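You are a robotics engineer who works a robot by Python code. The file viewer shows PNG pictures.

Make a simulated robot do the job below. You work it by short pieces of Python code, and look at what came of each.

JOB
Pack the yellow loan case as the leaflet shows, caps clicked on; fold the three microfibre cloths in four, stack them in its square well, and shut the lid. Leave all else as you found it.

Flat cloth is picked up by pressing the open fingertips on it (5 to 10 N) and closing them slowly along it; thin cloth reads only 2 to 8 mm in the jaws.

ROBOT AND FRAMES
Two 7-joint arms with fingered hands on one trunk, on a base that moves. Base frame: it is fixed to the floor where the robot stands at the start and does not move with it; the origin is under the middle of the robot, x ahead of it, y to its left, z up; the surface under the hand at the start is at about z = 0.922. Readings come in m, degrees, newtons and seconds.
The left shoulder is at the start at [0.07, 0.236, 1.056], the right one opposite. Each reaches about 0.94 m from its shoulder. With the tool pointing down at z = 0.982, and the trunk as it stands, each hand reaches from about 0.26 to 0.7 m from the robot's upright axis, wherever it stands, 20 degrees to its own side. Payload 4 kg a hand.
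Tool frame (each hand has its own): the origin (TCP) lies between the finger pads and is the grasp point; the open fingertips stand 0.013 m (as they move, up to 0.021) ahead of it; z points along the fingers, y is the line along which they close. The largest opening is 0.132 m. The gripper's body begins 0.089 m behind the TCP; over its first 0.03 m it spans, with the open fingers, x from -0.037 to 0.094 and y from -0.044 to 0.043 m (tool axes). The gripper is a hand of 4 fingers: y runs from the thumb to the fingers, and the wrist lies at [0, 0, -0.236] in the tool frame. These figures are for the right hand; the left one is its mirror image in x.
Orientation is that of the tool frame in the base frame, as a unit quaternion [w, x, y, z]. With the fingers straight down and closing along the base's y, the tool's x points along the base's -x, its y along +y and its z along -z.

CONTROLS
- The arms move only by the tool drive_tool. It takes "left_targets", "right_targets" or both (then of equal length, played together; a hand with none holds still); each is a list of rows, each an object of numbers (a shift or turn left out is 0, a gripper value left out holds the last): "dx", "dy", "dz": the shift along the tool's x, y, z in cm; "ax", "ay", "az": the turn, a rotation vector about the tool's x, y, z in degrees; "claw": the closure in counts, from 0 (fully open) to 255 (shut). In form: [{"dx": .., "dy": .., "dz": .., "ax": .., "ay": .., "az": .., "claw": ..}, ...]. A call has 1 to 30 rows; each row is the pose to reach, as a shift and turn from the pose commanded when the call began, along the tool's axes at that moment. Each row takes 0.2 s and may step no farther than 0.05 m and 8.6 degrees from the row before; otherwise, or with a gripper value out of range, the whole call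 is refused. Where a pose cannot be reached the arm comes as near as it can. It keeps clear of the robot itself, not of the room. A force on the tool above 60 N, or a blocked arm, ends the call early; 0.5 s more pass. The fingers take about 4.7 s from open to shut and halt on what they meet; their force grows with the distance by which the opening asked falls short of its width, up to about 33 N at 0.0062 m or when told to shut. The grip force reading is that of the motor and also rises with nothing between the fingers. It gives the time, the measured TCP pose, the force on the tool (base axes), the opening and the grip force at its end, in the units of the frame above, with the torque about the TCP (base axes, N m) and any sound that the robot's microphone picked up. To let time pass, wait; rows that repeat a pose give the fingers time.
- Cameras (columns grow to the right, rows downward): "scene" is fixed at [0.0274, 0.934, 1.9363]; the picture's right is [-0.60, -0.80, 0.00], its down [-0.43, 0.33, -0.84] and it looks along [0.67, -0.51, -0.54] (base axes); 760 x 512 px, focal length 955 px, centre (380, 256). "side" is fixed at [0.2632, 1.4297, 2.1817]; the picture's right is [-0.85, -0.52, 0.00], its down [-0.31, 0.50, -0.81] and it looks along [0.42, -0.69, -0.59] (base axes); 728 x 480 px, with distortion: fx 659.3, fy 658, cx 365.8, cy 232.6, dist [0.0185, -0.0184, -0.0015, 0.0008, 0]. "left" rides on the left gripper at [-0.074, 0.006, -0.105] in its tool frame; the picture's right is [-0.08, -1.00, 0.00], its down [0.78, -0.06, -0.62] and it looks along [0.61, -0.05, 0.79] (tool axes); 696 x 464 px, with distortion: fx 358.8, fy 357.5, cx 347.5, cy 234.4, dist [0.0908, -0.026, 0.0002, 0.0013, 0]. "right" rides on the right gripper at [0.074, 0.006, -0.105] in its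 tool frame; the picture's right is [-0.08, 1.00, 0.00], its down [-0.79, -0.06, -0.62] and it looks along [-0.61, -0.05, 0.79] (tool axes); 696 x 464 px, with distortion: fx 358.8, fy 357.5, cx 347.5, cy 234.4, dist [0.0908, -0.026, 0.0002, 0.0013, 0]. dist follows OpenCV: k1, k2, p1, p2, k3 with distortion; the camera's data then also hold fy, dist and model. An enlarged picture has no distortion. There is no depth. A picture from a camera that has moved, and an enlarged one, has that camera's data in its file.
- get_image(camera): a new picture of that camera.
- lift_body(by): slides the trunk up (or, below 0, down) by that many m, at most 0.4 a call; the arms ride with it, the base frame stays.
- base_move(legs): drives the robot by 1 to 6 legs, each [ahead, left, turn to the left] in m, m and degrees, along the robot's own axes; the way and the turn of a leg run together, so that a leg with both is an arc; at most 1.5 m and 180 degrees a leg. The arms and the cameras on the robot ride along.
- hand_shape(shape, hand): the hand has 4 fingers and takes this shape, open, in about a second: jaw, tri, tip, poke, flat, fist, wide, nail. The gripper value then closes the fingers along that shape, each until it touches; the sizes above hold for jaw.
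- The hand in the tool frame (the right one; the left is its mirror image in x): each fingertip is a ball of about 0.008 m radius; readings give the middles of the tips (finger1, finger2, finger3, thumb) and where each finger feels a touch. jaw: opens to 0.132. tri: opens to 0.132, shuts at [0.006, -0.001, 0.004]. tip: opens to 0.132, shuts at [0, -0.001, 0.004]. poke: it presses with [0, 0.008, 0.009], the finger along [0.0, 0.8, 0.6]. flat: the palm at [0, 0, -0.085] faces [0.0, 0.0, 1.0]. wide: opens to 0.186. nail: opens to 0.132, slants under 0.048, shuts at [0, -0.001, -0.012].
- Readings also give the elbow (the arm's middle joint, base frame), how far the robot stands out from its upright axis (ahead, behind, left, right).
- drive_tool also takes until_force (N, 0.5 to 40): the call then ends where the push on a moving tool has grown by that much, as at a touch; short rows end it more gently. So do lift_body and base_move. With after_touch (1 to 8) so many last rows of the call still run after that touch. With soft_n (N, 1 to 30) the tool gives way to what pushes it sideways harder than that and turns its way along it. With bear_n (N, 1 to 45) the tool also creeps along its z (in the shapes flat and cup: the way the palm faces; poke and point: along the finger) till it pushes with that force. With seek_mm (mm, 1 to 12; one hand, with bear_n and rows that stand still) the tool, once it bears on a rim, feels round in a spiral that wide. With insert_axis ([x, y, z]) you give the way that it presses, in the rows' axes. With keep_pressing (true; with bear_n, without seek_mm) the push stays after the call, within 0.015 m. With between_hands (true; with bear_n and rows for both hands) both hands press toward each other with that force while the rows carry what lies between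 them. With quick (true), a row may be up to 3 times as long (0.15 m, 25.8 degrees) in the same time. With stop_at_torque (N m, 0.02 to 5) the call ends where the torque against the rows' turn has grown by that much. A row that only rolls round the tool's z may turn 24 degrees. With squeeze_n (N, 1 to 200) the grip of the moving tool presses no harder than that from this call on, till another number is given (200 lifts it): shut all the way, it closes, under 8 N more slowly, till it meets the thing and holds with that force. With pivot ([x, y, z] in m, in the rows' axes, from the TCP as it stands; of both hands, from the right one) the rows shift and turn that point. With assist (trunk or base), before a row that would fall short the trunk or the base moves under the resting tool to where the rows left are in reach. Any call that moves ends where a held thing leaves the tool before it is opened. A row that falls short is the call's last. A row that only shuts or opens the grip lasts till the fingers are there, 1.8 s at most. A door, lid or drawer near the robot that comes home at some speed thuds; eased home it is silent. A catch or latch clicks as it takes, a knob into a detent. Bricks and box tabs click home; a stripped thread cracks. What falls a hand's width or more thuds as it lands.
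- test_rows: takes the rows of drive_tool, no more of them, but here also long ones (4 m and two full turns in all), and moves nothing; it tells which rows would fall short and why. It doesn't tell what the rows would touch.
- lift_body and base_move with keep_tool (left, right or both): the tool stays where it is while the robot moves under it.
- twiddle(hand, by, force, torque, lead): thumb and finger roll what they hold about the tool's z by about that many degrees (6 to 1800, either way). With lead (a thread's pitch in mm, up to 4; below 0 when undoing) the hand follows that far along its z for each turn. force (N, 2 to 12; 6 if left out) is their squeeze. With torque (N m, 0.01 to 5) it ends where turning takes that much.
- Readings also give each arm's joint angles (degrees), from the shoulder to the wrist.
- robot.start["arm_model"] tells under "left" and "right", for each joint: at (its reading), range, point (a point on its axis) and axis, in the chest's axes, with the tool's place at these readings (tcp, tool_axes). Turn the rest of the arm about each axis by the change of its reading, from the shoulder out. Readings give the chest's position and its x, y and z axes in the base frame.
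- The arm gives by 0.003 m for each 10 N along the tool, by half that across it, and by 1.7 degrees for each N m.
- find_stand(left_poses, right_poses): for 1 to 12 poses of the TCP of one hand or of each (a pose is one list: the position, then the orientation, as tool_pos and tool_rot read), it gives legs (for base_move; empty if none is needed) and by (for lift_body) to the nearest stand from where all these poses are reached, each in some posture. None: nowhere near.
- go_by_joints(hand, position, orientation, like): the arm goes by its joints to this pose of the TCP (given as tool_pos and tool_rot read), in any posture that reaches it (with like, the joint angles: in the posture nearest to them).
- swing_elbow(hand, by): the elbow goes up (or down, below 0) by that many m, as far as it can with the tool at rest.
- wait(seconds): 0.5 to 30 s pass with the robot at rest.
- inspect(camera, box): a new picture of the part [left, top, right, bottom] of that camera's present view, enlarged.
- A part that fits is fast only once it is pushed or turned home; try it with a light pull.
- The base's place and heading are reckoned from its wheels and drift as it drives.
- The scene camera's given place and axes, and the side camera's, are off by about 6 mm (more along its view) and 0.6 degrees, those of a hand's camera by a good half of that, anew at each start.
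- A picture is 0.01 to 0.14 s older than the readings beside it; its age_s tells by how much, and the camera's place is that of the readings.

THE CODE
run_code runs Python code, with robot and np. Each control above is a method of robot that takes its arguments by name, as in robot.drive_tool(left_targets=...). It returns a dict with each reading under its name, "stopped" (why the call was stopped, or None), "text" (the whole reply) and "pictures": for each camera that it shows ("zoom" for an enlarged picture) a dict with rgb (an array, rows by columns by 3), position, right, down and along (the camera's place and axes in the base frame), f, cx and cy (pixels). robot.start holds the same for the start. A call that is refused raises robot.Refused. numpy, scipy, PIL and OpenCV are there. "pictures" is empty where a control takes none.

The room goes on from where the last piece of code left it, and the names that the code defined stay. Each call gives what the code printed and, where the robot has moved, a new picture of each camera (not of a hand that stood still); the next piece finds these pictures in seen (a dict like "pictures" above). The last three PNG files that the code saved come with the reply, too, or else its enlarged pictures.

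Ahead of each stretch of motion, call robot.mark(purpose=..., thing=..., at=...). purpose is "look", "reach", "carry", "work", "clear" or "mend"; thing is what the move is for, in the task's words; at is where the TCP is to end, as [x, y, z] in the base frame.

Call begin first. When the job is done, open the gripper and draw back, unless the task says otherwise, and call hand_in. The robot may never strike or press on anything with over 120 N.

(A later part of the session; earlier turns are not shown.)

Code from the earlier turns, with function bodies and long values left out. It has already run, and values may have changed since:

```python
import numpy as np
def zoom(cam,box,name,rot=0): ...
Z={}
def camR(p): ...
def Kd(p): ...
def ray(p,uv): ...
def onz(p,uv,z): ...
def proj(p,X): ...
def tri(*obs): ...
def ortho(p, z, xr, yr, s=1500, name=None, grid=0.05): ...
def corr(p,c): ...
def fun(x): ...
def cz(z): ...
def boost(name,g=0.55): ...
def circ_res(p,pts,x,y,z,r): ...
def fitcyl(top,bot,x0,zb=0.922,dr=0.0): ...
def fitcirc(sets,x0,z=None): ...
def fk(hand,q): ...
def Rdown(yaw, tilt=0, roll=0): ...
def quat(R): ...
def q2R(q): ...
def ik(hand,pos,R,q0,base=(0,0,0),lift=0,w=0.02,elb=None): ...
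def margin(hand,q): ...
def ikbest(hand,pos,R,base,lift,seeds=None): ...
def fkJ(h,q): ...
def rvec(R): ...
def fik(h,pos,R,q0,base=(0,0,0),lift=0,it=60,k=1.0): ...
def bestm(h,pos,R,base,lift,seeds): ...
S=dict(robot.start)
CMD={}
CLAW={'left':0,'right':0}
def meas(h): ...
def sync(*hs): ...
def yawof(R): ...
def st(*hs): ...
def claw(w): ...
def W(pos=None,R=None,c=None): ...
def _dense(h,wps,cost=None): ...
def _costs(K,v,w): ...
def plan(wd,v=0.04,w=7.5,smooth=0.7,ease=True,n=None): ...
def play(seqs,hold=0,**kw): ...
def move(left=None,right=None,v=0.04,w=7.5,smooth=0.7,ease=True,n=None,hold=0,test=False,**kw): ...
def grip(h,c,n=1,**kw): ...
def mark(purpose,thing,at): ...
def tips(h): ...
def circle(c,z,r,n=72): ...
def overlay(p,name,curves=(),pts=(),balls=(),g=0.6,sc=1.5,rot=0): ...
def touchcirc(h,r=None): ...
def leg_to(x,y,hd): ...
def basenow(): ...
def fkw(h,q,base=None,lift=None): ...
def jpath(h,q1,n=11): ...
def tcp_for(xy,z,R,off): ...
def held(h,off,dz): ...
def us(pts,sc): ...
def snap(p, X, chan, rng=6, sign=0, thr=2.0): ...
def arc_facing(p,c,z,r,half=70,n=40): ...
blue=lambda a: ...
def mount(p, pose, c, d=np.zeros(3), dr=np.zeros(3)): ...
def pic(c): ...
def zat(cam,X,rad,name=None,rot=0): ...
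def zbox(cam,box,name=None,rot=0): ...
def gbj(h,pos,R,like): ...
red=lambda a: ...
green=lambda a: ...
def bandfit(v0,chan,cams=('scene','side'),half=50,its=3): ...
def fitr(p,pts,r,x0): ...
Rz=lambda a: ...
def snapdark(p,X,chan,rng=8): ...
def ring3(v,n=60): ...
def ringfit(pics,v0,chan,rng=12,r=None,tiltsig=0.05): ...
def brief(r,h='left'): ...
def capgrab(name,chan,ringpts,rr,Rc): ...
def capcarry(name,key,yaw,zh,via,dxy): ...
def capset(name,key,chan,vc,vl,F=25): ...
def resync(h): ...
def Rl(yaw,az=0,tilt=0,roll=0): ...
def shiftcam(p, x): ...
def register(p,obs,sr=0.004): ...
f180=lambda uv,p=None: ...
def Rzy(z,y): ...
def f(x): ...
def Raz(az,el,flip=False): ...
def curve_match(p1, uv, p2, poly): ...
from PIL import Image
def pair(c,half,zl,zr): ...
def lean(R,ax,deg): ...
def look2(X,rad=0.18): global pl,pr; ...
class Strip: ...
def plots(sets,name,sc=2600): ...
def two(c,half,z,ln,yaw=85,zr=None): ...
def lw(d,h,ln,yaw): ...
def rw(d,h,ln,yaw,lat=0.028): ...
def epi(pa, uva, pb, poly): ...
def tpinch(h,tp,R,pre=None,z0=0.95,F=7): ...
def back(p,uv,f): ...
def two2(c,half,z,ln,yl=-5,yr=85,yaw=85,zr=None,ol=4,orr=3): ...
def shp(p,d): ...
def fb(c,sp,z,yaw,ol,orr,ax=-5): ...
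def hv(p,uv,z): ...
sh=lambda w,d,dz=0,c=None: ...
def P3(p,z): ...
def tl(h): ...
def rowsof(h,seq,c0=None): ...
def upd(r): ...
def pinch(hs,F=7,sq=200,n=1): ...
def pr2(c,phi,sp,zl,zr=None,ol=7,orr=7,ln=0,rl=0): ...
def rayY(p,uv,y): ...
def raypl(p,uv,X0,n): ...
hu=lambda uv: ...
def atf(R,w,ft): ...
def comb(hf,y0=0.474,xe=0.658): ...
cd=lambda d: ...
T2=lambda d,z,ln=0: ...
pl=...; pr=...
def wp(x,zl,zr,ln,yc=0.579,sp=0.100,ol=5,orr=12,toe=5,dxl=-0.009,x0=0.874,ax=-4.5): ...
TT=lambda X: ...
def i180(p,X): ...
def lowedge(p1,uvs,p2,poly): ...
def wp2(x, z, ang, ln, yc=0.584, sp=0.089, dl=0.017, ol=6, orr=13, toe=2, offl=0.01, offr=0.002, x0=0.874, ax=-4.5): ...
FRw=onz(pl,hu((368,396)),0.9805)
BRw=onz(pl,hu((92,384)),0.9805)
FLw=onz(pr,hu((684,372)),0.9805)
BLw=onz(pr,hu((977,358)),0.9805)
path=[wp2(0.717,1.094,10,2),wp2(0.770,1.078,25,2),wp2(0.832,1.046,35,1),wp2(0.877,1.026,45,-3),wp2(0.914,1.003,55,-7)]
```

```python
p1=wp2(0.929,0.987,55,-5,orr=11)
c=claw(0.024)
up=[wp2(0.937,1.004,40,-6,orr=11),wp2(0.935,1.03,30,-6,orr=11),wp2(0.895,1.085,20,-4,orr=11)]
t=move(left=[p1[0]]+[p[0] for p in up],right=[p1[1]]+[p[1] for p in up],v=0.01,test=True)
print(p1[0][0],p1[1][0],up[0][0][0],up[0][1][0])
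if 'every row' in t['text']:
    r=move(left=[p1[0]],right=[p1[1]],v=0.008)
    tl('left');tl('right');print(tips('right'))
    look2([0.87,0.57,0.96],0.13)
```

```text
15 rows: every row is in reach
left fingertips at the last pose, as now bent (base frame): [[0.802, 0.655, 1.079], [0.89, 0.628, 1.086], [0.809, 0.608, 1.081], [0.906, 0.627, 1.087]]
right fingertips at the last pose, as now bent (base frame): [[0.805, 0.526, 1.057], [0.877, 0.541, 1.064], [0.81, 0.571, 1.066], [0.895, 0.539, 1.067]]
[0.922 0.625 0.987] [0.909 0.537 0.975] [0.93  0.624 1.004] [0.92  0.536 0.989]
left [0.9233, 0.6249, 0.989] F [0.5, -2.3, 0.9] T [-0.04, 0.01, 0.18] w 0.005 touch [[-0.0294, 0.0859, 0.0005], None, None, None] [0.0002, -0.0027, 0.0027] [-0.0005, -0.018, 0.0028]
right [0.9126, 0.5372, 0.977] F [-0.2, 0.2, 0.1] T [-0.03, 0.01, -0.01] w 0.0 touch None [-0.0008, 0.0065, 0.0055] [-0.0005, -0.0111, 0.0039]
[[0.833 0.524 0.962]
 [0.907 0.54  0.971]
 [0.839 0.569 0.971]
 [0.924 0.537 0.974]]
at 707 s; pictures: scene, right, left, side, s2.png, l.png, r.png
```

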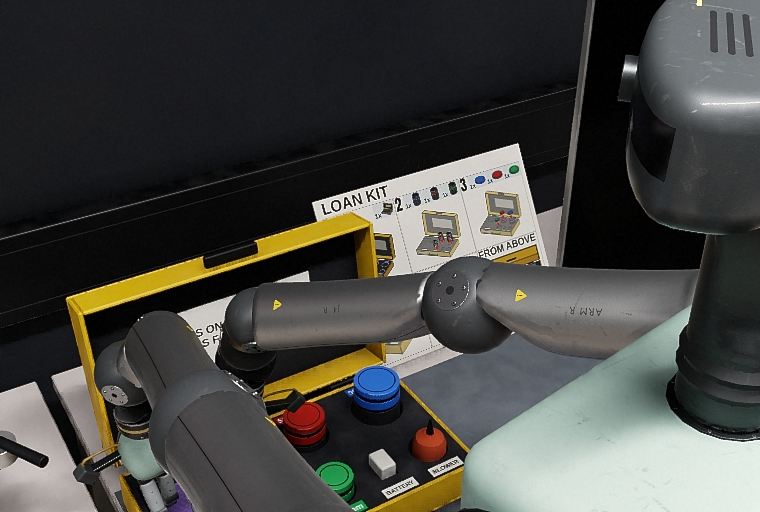

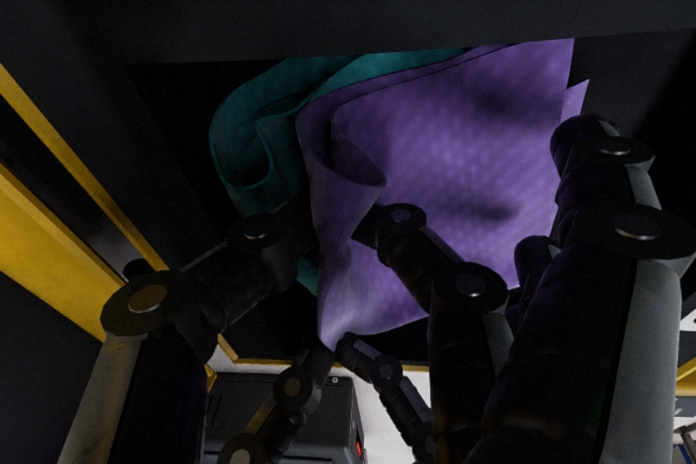

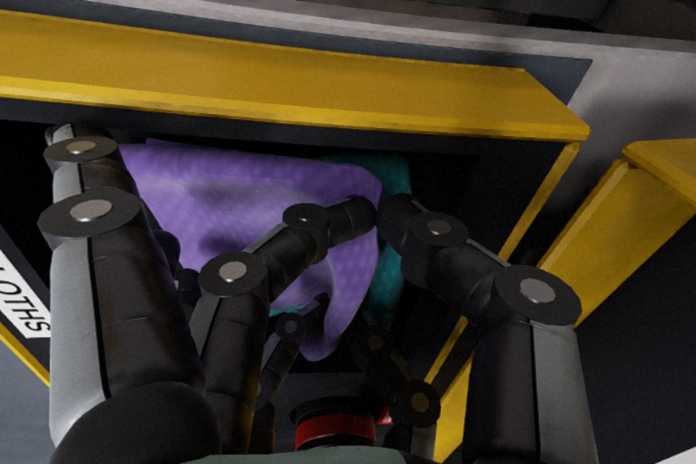

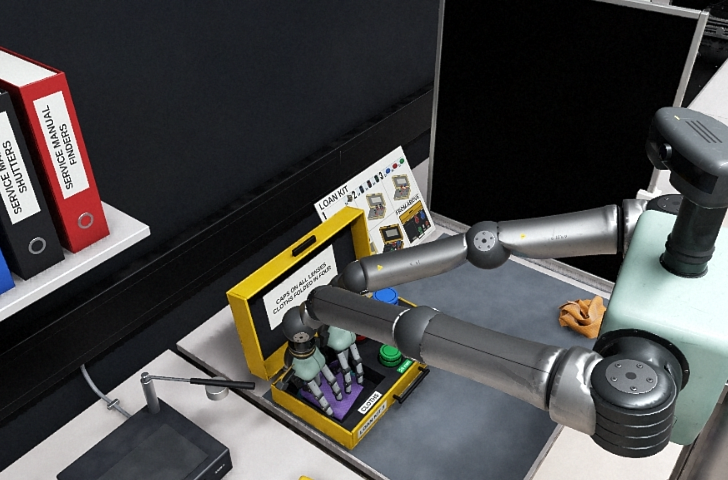

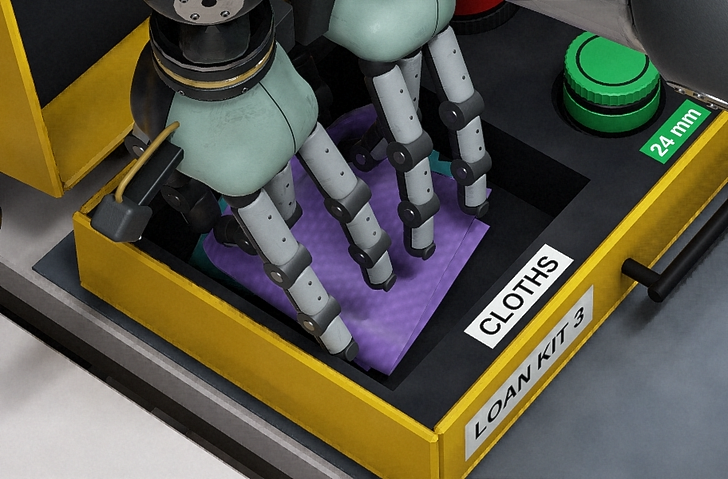

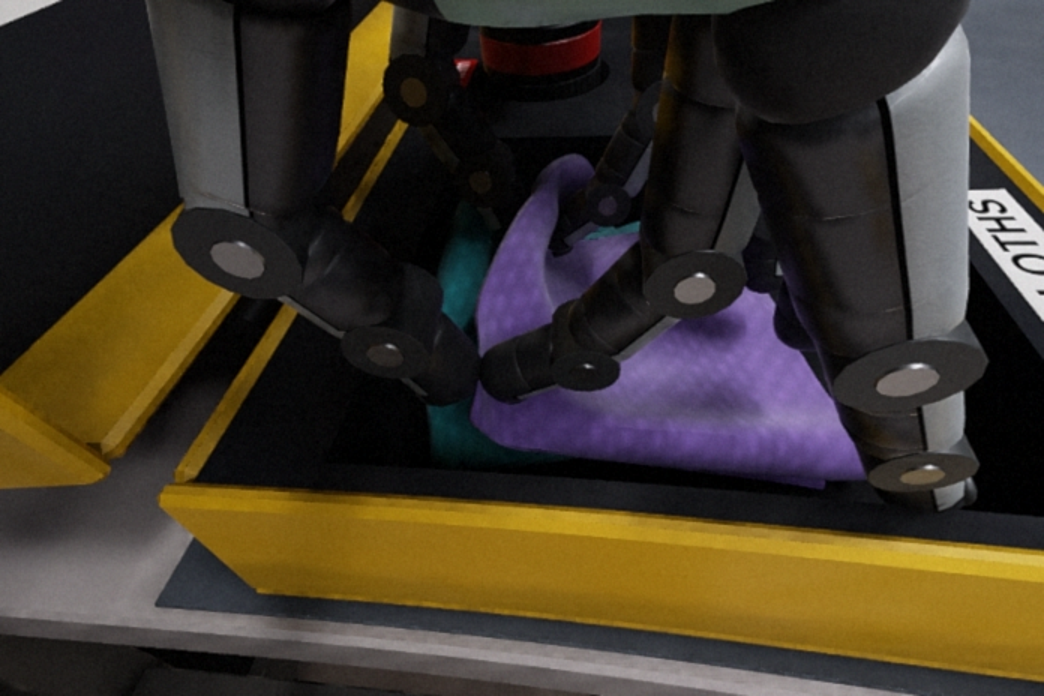

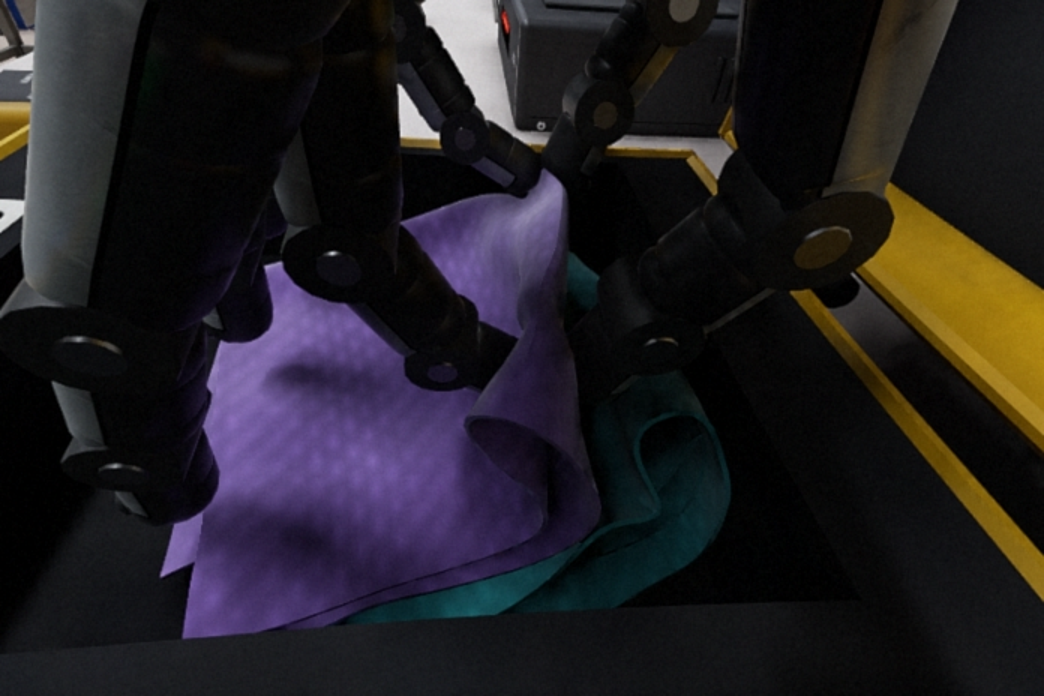

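```python
mark('clear','purple microfibre cloth',[0.88,0.54,1.07])
c=claw(0.022)
RLw=CMD['left'][1];RRw=CMD['right'][1]
L=[W([0.924,0.622,1.0],RLw),W([0.928,0.622,1.012],RLw),W([0.927,0.623,1.04],RLw),W([0.885,0.628,1.088],RLw)]
Rr=[W([0.917,0.536,0.987],RRw),W([0.932,0.534,0.996],RRw),W([0.930,0.534,1.03],RRw),W([0.885,0.530,1.085],RRw)]
t=move(left=L,right=Rr,v=0.01,test=True)
if 'every row' in t['text']:
    r=upd(robot.drive_tool(left_targets=[{'claw':c}],right_targets=[{'claw':c}]));CLAW['left']=CLAW['right']=c
    print(r['stopped'])
    if r['stopped']:
        sync();r=upd(robot.drive_tool(left_targets=[{'claw':c}],right_targets=[{'claw':c}]))
    tl('left');tl('right')
    p_=pic('right');Image.fromarray(np.ascontiguousarray(p_['rgb'][::-1,::-1])).save('a.png')
    r=move(left=L,right=Rr,v=0.01,smooth=0.4)
    tl('left');tl('right')
    look2([0.87,0.57,0.96],0.13)
```

```text
16 rows: right hand would fall short: row 4, 5 (row 4: joint 3 at its end (1 is at the shoulder); short by 0.008 m and 0.0 degrees; another posture of the arm reaches the last pose; with assist the robot looks for a place from which the rows are in reach)
left fingertips at the last pose, as now bent (base frame): [[0.8, 0.655, 1.081], [0.887, 0.628, 1.088], [0.807, 0.609, 1.082], [0.903, 0.627, 1.089]]
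right fingertips at the last pose, as now bent (base frame): [[0.806, 0.517, 1.073], [0.879, 0.532, 1.082], [0.812, 0.562, 1.082], [0.897, 0.53, 1.085]]
at 707 s; pictures: scene, side
```

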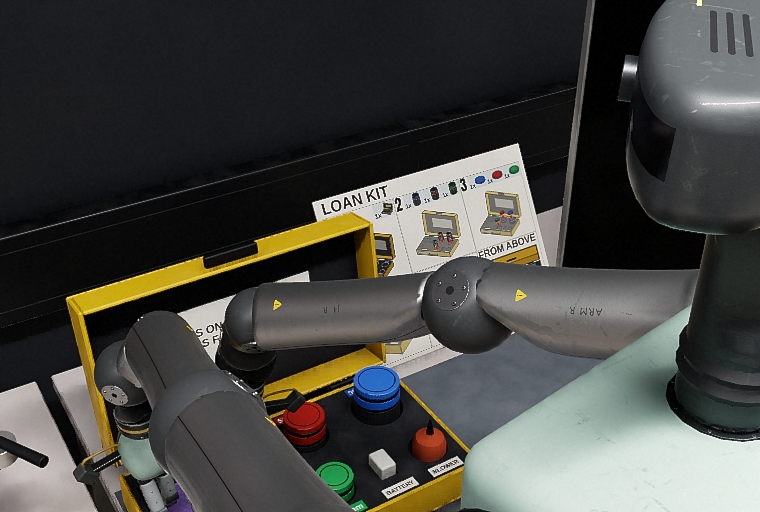

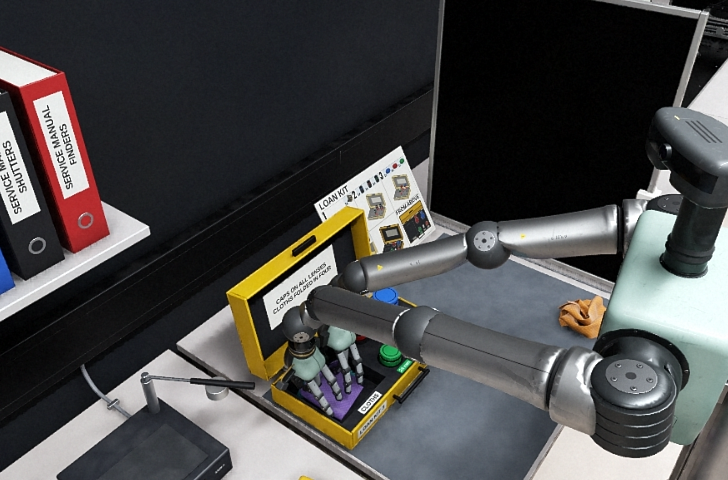

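```python
r=upd(robot.drive_tool(left_targets=[{'claw':c}],right_targets=[{'claw':c}]));CLAW['left']=CLAW['right']=c
print(r['stopped'])
if r['stopped']:
    sync();r=upd(robot.drive_tool(left_targets=[{'claw':c}],right_targets=[{'claw':c}]))
tl('left');tl('right')
look2([0.87,0.57,0.96],0.13)
im=np.array(Image.open('r.png')).astype(float);Image.fromarray(np.clip(255*(im/255)**0.6,0,255).astype(np.uint8)).save('r.png')
gw=np.array([0.078,0.997,0])
RR3=lean(RRw,gw,-5)
Rr=[W([0.917,0.536,0.988],lean(RRw,gw,-2)),W([0.932,0.534,0.997],RR3),W([0.930,0.534,1.03],RR3),W([0.885,0.530,1.085],RRw)]
t=move(left=L,right=Rr,v=0.01,test=True)
```

```text
None
left [0.922, 0.6256, 0.9898] F [0.2, 0.6, 1.0] T [-0.05, 0.04, 0.01] w 0.0215 touch None [0.0002, 0.019, 0.0046] [-0.0003, -0.0203, 0.0042]
right [0.9125, 0.5381, 0.9768] F [-0.1, 0.3, 0.2] T [-0.04, -0.01, 0.01] w 0.0235 touch None [-0.0002, 0.0195, 0.0051] [0.0003, -0.0209, 0.0028]
16 rows: every row is in reach
left fingertips at the last pose, as now bent (base frame): [[0.787, 0.657, 1.089], [0.866, 0.629, 1.084], [0.781, 0.612, 1.096], [0.906, 0.627, 1.088]]
right fingertips at the last pose, as now bent (base frame): [[0.781, 0.517, 1.086], [0.867, 0.533, 1.082], [0.784, 0.562, 1.097], [0.906, 0.529, 1.087]]
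at 709 s; pictures: scene, right, left, side, s2.png, l.png, r.png
```

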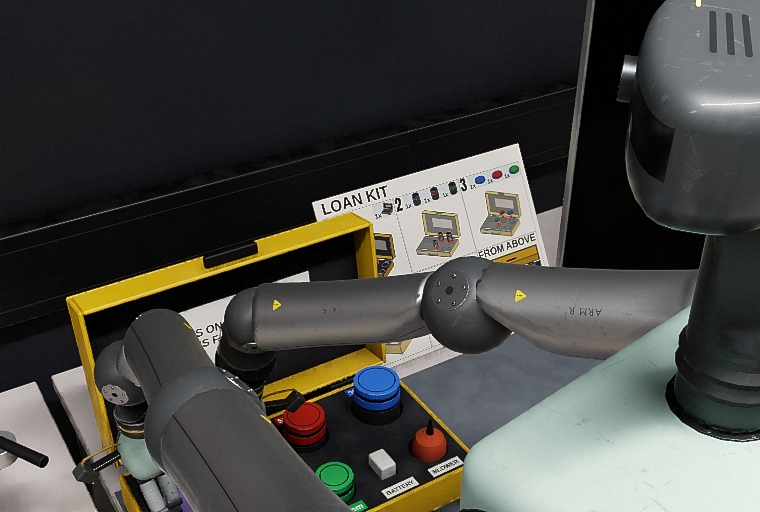

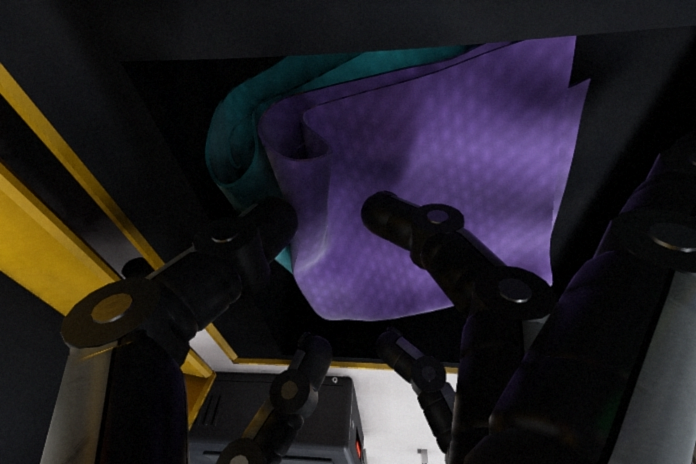

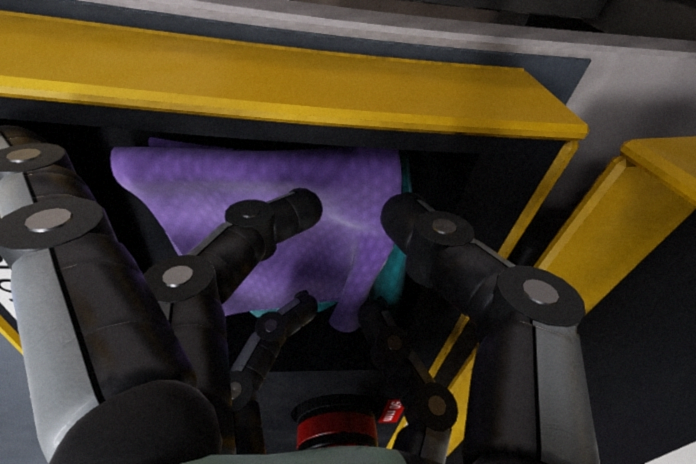

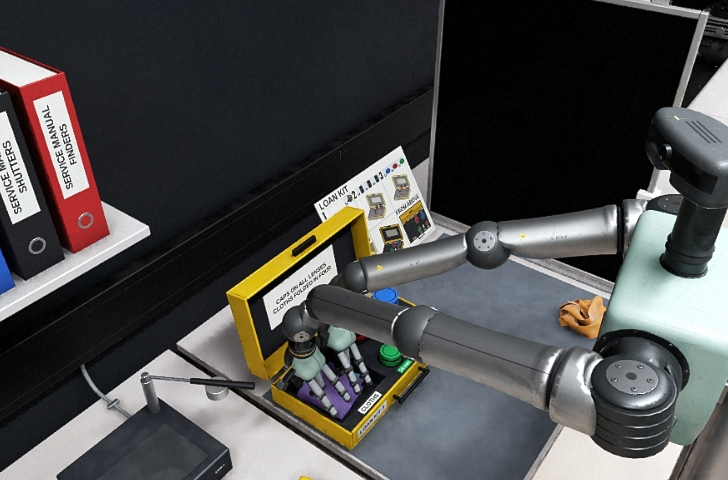

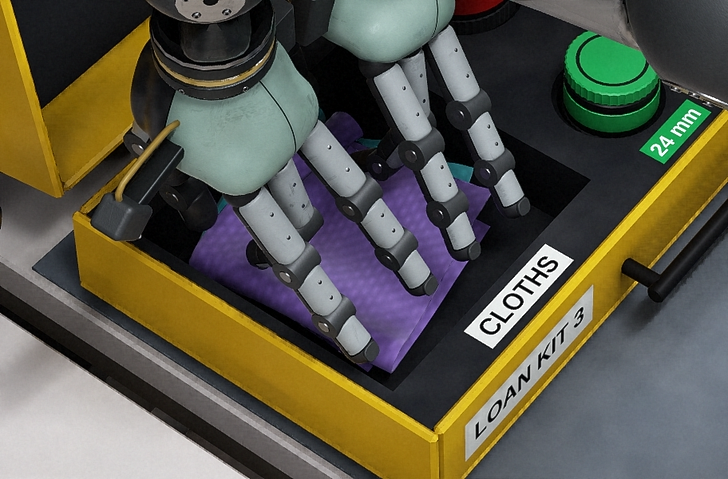

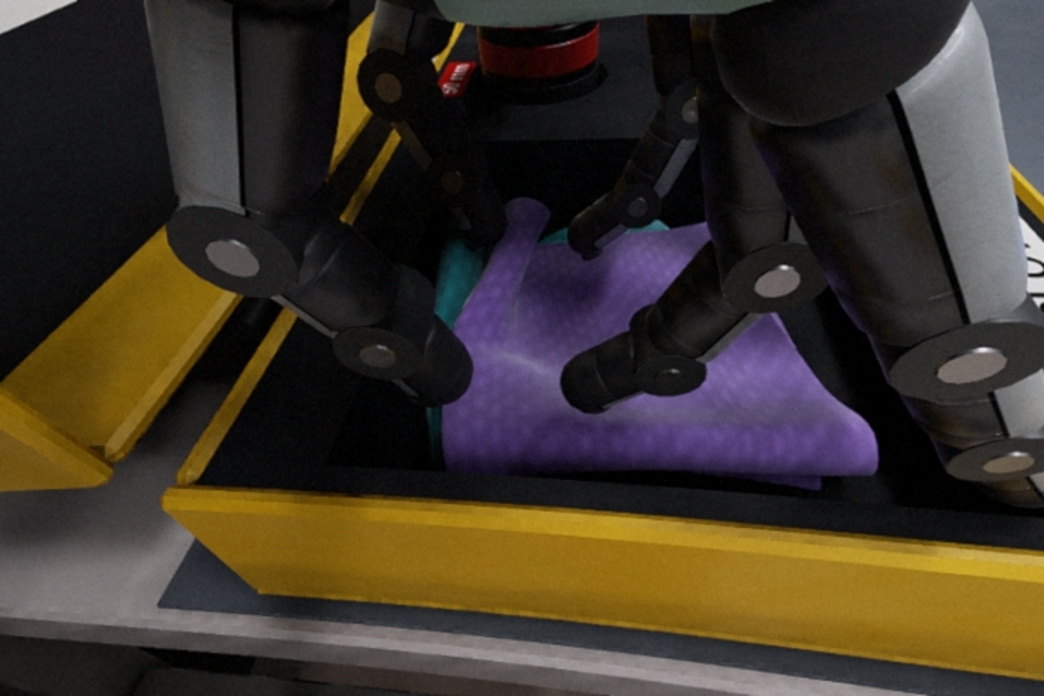

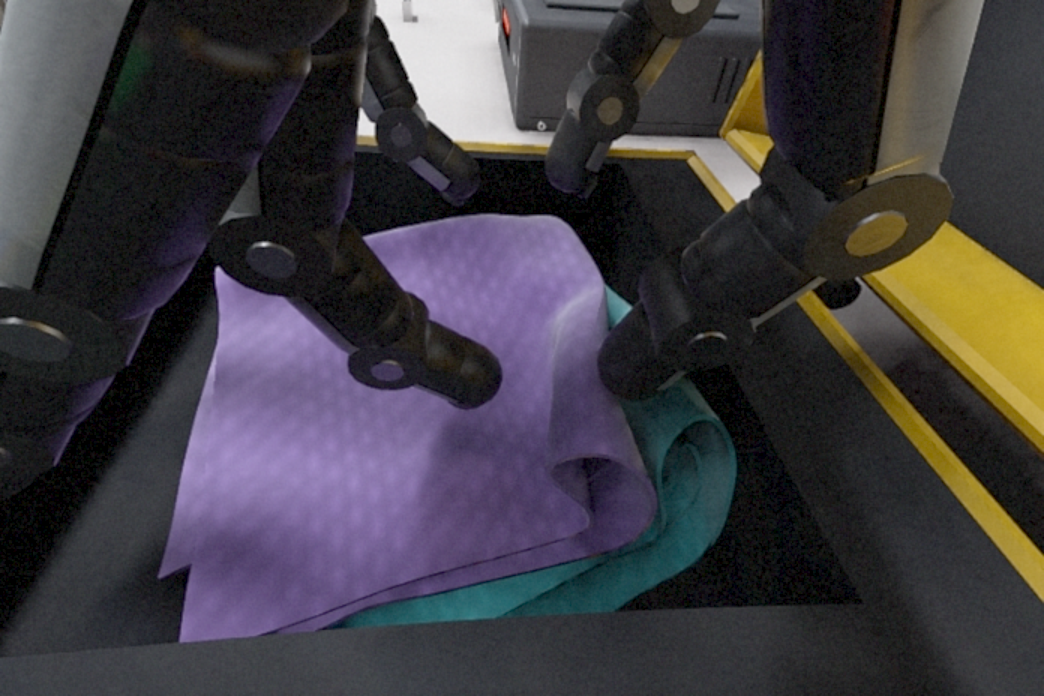

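```python
L=[W([0.922,0.624,1.005],RLw),W([0.915,0.628,1.04],RLw)]
Rr=[W([0.918,0.536,0.988],lean(RRw,gw,-2)),W([0.916,0.530,1.008],lean(RRw,gw,-2))]
r=move(left=L,right=Rr,v=0.01,smooth=0.4)
tl('left');tl('right')
look2([0.89,0.55,0.96],0.10)
im=np.array(Image.open('r.png')).astype(float);Image.fromarray(np.clip(255*(im/255)**0.6,0,255).astype(np.uint8)).save('r.png')
```

```text
left [0.9151, 0.6282, 1.0425] F [-0.1, -0.1, 1.0] T [0.03, -0.01, 0.01] w 0.0215 touch None [0.0002, 0.019, 0.0046] [-0.0003, -0.0203, 0.0042]
right [0.9163, 0.5308, 1.0114] F [-0.2, 0.4, -0.3] T [-0.07, -0.02, 0.01] w 0.0235 touch None [-0.0002, 0.0195, 0.0051] [0.0003, -0.0209, 0.0028]
at 711 s; pictures: scene, right, left, side, s2.png, l.png, r.png
```

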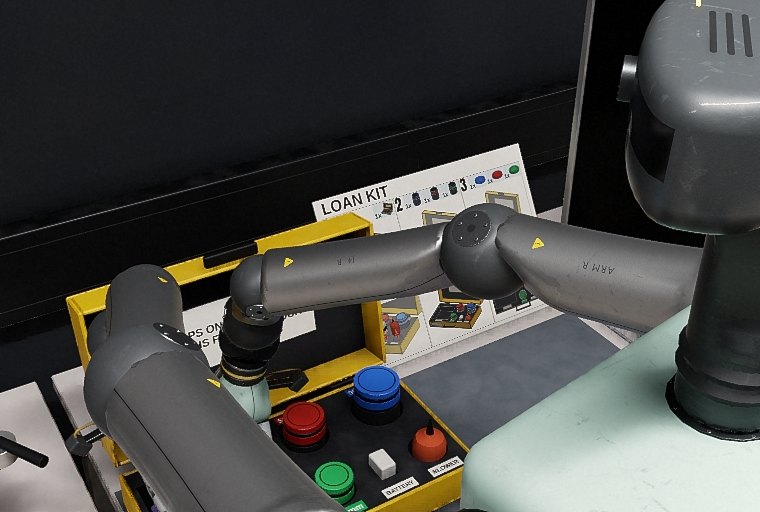

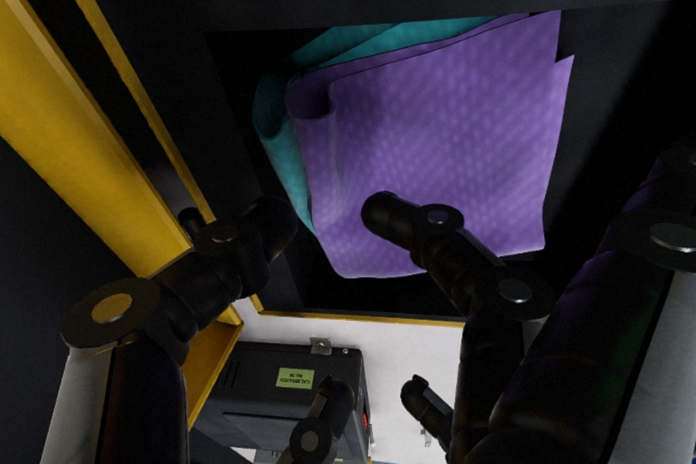

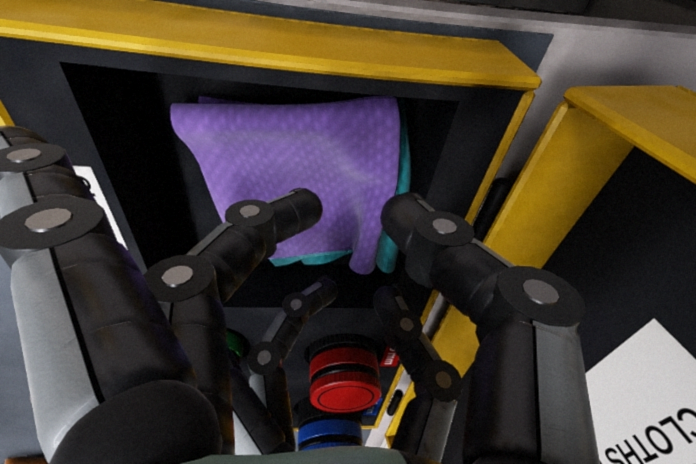

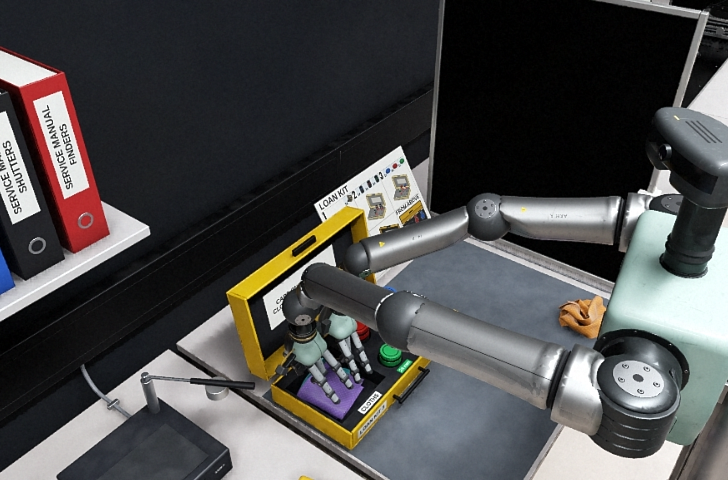

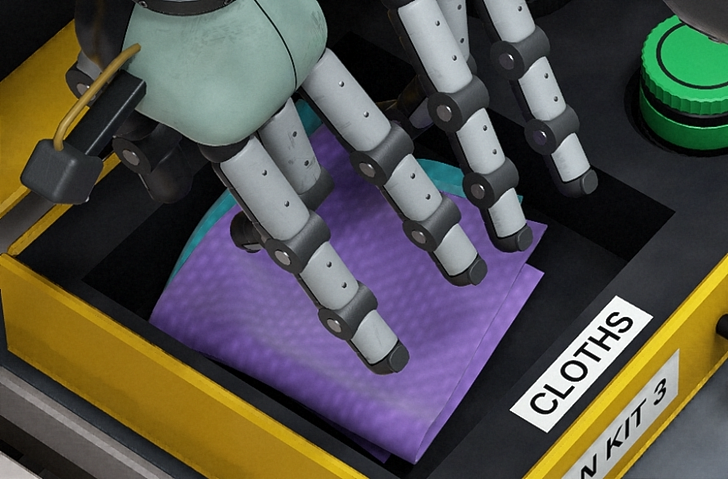

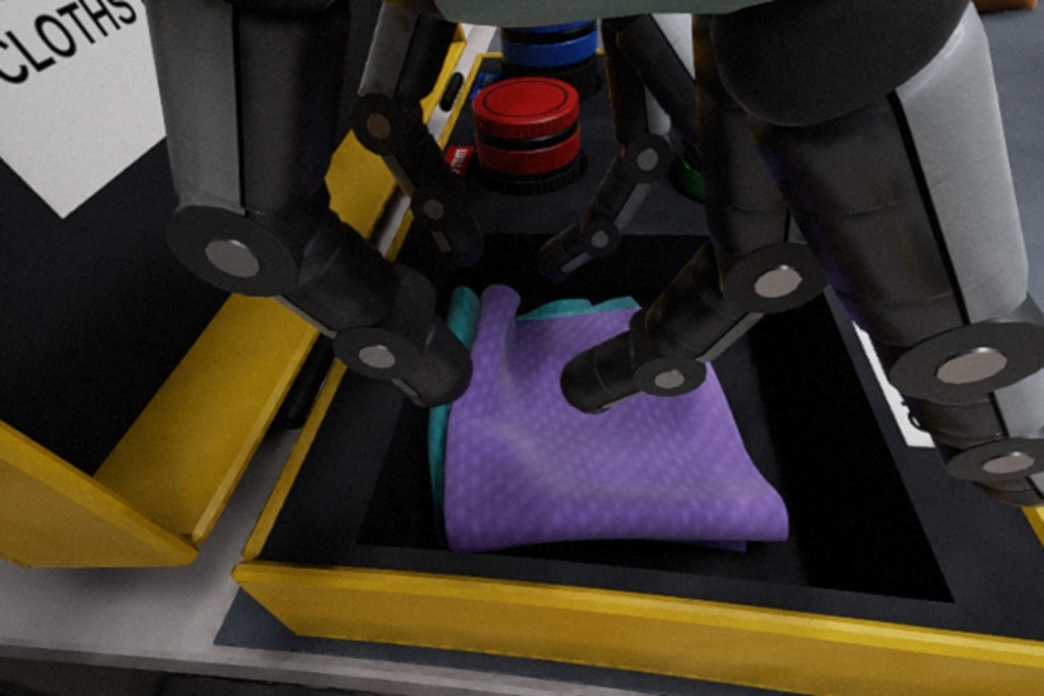

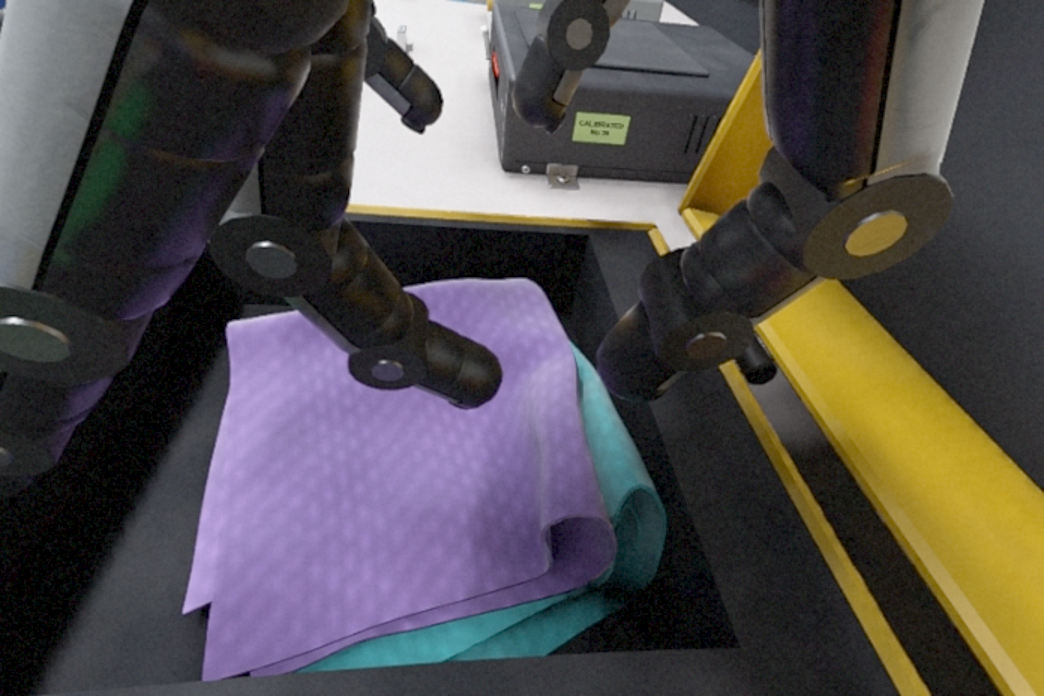

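```python
Z['well2']=(pl,pr)
print('purple loop top',tri((pr,hu((575,518))),(pl,hu((500,286)))),'teal loop top',tri((pr,hu((640,489))),(pl,hu((464,288)))))
mark('clear','purple microfibre cloth',[0.86,0.52,1.10])
L=[W([0.895,0.632,1.075],RLw),W([0.86,0.640,1.10],Rl(86,-94,6))]
Rr=[W([0.90,0.526,1.06],RRw),W([0.86,0.515,1.10],Rl(84,84,8))]
r=move(left=L,right=Rr,v=0.025)
mark('reach','orange microfibre cloth',[0.40,0.0,1.08])
r=upd(robot.base_move(legs=[leg_to(0.0408,0.4154,-5.9)]));sync();print(r['stopped'],S['robot x, y, heading'],S['chest position'])
tl('left');tl('right');print(S['left_joint angles'],S['right_joint angles'],S['left_elbow'],S['right_elbow'])
zs=zat('side',[0.43,-0.03,0.93],0.08,'a.png')
```

```text
purple loop top (array([0.93 , 0.513, 0.97 ]), array([0.003, 0.003])) teal loop top (array([0.948, 0.518, 0.973]), array([0.002, 0.002]))
None [0.0378, 0.4174, -6.0] [0.0447, 0.4157, 1.4621]
left [0.7092, 0.451, 1.1039] F [0.0, 0.0, 0.4] T [0.0, -0.01, 0.01] w 0.0215 touch None [0.0002, 0.019, 0.0046] [-0.0003, -0.0203, 0.0042]
right [0.6896, 0.3277, 1.1037] F [0.0, 0.7, -0.3] T [-0.11, 0.01, 0.03] w 0.0235 touch None [-0.0002, 0.0195, 0.0051] [0.0003, -0.0209, 0.0028]
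[99.4, 9.9, -123.4, 59.2, -61.8, 28.0, -43.5] [97.0, 3.8, -117.3, 57.9, -62.5, 22.7, -22.0] [0.4798, 0.6419, 1.5021] [0.4309, 0.144, 1.491]
at 716 s; pictures: scene, right, left, side, a.png
```

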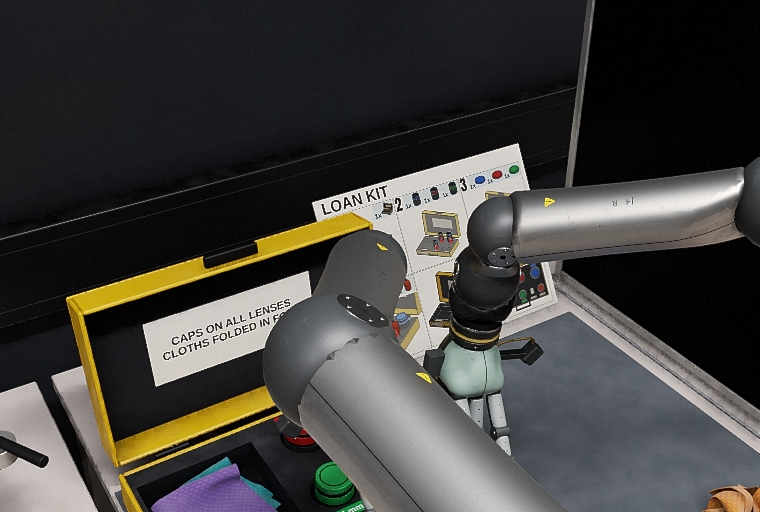

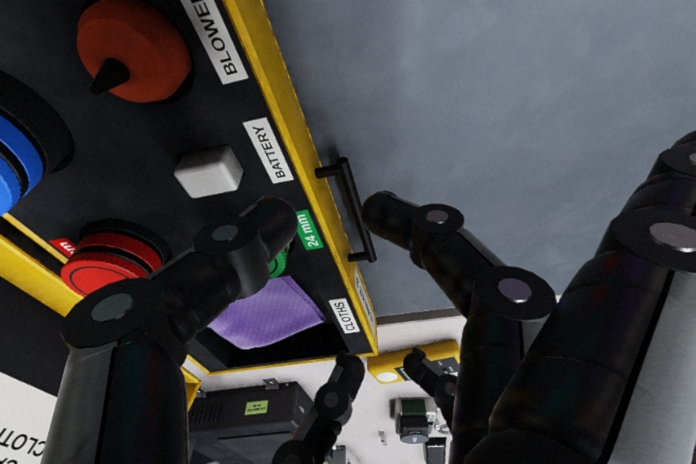

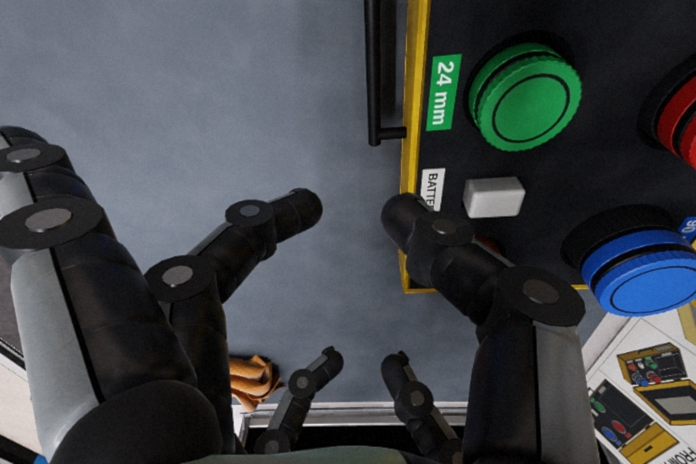

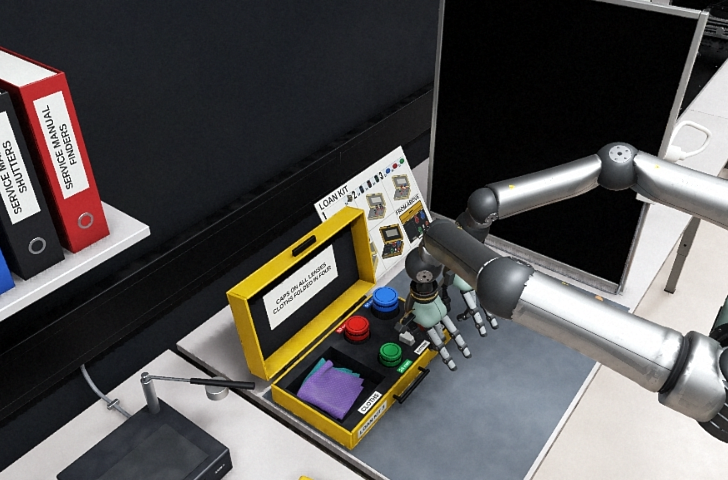

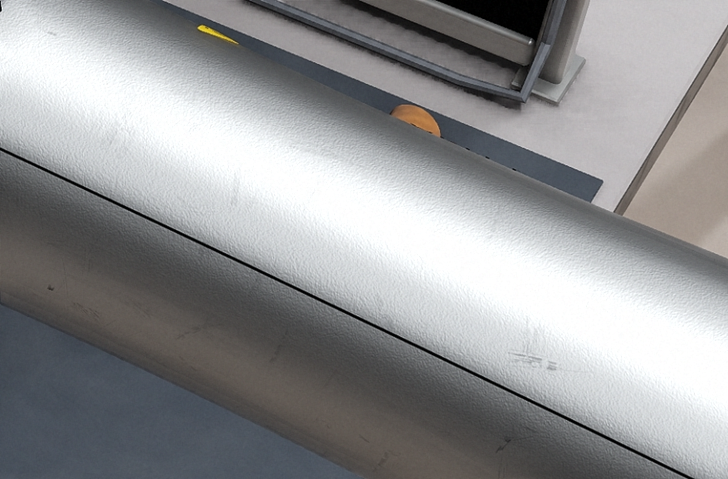

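```python
b_,l_=basenow();q0=S['right_joint angles']
for nm,pos,R in [('mid',[0.50,0.14,1.09],Rl(86,30,10)),('pre',[0.33,-0.03,1.02],Rl(88,-2,28)),('scoop',[0.345,-0.045,0.935],Rl(88,-2,32)),('scoop45',[0.345,-0.045,0.935],Rl(88,-2,45)),('scoop y70',[0.345,-0.045,0.935],Rl(70,-20,32))]:
    m=bestm('right',pos,R,b_,l_,[q0]);print(nm,round(m[0],1),m[1].round(),'elbow',m[2][3].round(3),'wrist',m[2][5].round(3));q0=m[1]
Image.fromarray(Z['or']['rgb']).save('a.png')
L=[W([0.62,0.47,1.11],Rl(86,-94,8)),W([0.56,0.49,1.11],Rl(86,-94,16)),W([0.51,0.50,1.11],Rl(86,-96,25),claw(0.03))]
Rr=[W([0.56,0.22,1.11],Rl(86,40,8)),W([0.42,0.07,1.08],Rl(87,10,16)),W([0.33,-0.025,1.02],Rl(88,-2,28),claw(0.03))]
t=move(left=L,right=Rr,v=0.035,test=True)
```

```text
mid 23.8 [ 103.   50. -119.  117.  -60.   -6.  -28.] elbow [ 0.297 -0.099  1.501] wrist [0.464 0.119 1.323]
pre 10.6 [  77.  105. -123.  133.  -19.  -30.  -92.] elbow [-0.018 -0.159  1.46 ] wrist [ 0.219 -0.026  1.229]
scoop 25.4 [  53.   89. -120.  119.    9.  -27.  -98.] elbow [ 0.063 -0.172  1.431] wrist [ 0.22  -0.041  1.135]
scoop45 29.7 [  36.   85. -117.  114.   39.  -22. -109.] elbow [ 0.072 -0.169  1.405] wrist [ 0.178 -0.039  1.102]
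scoop y70 22.2 [  41.   86. -108.  122.   10.  -43.  -83.] elbow [ 0.077 -0.171  1.414] wrist [ 0.227 -0.002  1.135]
17 rows: every row is in reach
left fingertips at the last pose, as now bent (base frame): [[0.414, 0.532, 1.112], [0.492, 0.5, 1.108], [0.409, 0.492, 1.134], [0.532, 0.497, 1.108]]
right fingertips at the last pose, as now bent (base frame): [[0.236, -0.045, 0.984], [0.317, -0.025, 1.008], [0.236, 0.001, 0.985], [0.352, -0.026, 1.029]]
at 716 s; pictures: scene, side, a.png
```

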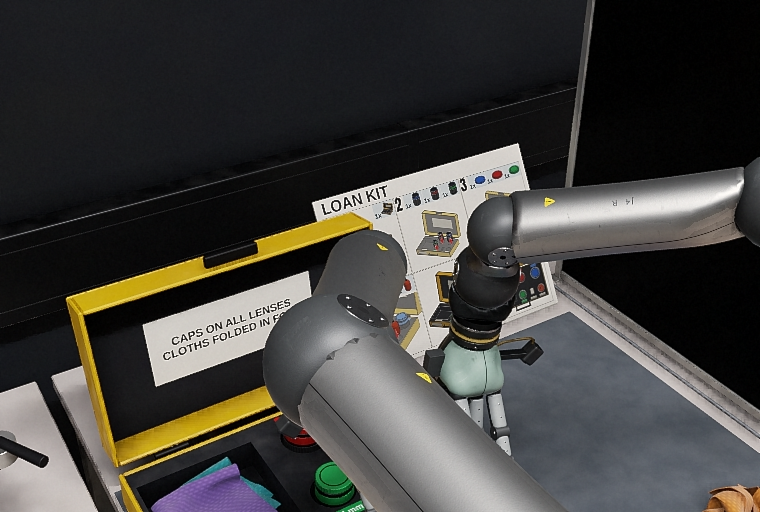

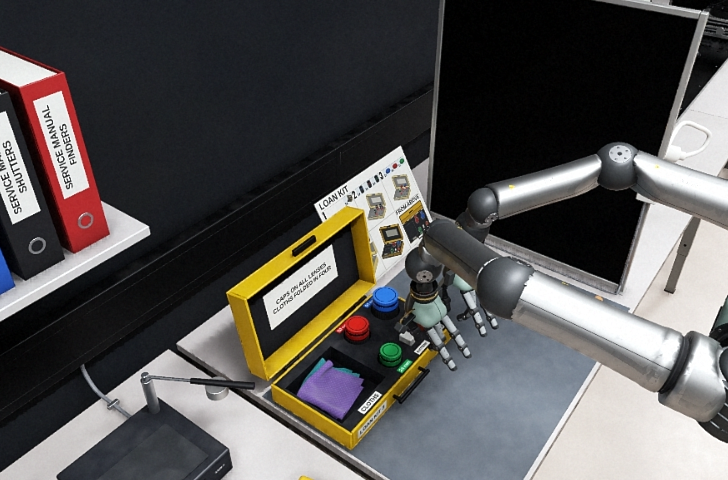

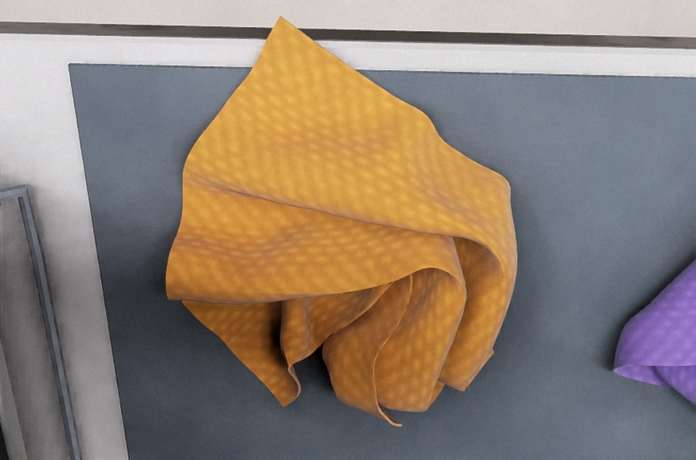

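```python
mark('reach','corner of the orange cloth',[0.345,-0.045,0.935])
Rr=[W([0.56,0.22,1.11],Rl(86,40,8)),W([0.42,0.07,1.07],Rl(87,10,16)),W([0.328,-0.035,0.995],Rl(88,-2,30),claw(0.03))]
t=move(left=L,right=Rr,v=0.033,test=True)
if 'every row' in t['text']:
    r=move(left=L,right=Rr,v=0.033)
    tl('right');print(S['right_joint angles'],S['right_elbow'],tips('right'))
    zr=zat('right',[0.36,-0.045,0.93],0.06,'a.png',180)
    zl=zat('left',[0.36,-0.045,0.93],0.04,'b.png',180)
    zs=zat('side',[0.36,-0.045,0.93],0.04,'c.png')
```

```text
18 rows: every row is in reach
left fingertips at the last pose, as now bent (base frame): [[0.414, 0.532, 1.112], [0.492, 0.5, 1.108], [0.409, 0.492, 1.134], [0.532, 0.497, 1.108]]
right fingertips at the last pose, as now bent (base frame): [[0.235, -0.055, 0.955], [0.316, -0.035, 0.983], [0.235, -0.009, 0.957], [0.35, -0.036, 1.005]]
right [0.3293, -0.0358, 0.9962] F [0.0, -0.2, 0.3] T [0.04, 0.01, -0.02] w 0.0297 touch None [-0.0002, 0.0228, 0.0047] [0.0005, -0.0233, 0.004]
[70.3, 102.2, -125.8, 130.2, -5.9, -28.8, -97.7] [-0.0028, -0.1621, 1.462] [[ 0.235 -0.055  0.955]
 [ 0.312 -0.035  0.981]
 [ 0.235 -0.01   0.956]
 [ 0.351 -0.037  1.004]]
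at 720 s; pictures: scene, right, left, side, a.png, b.png, c.png
```

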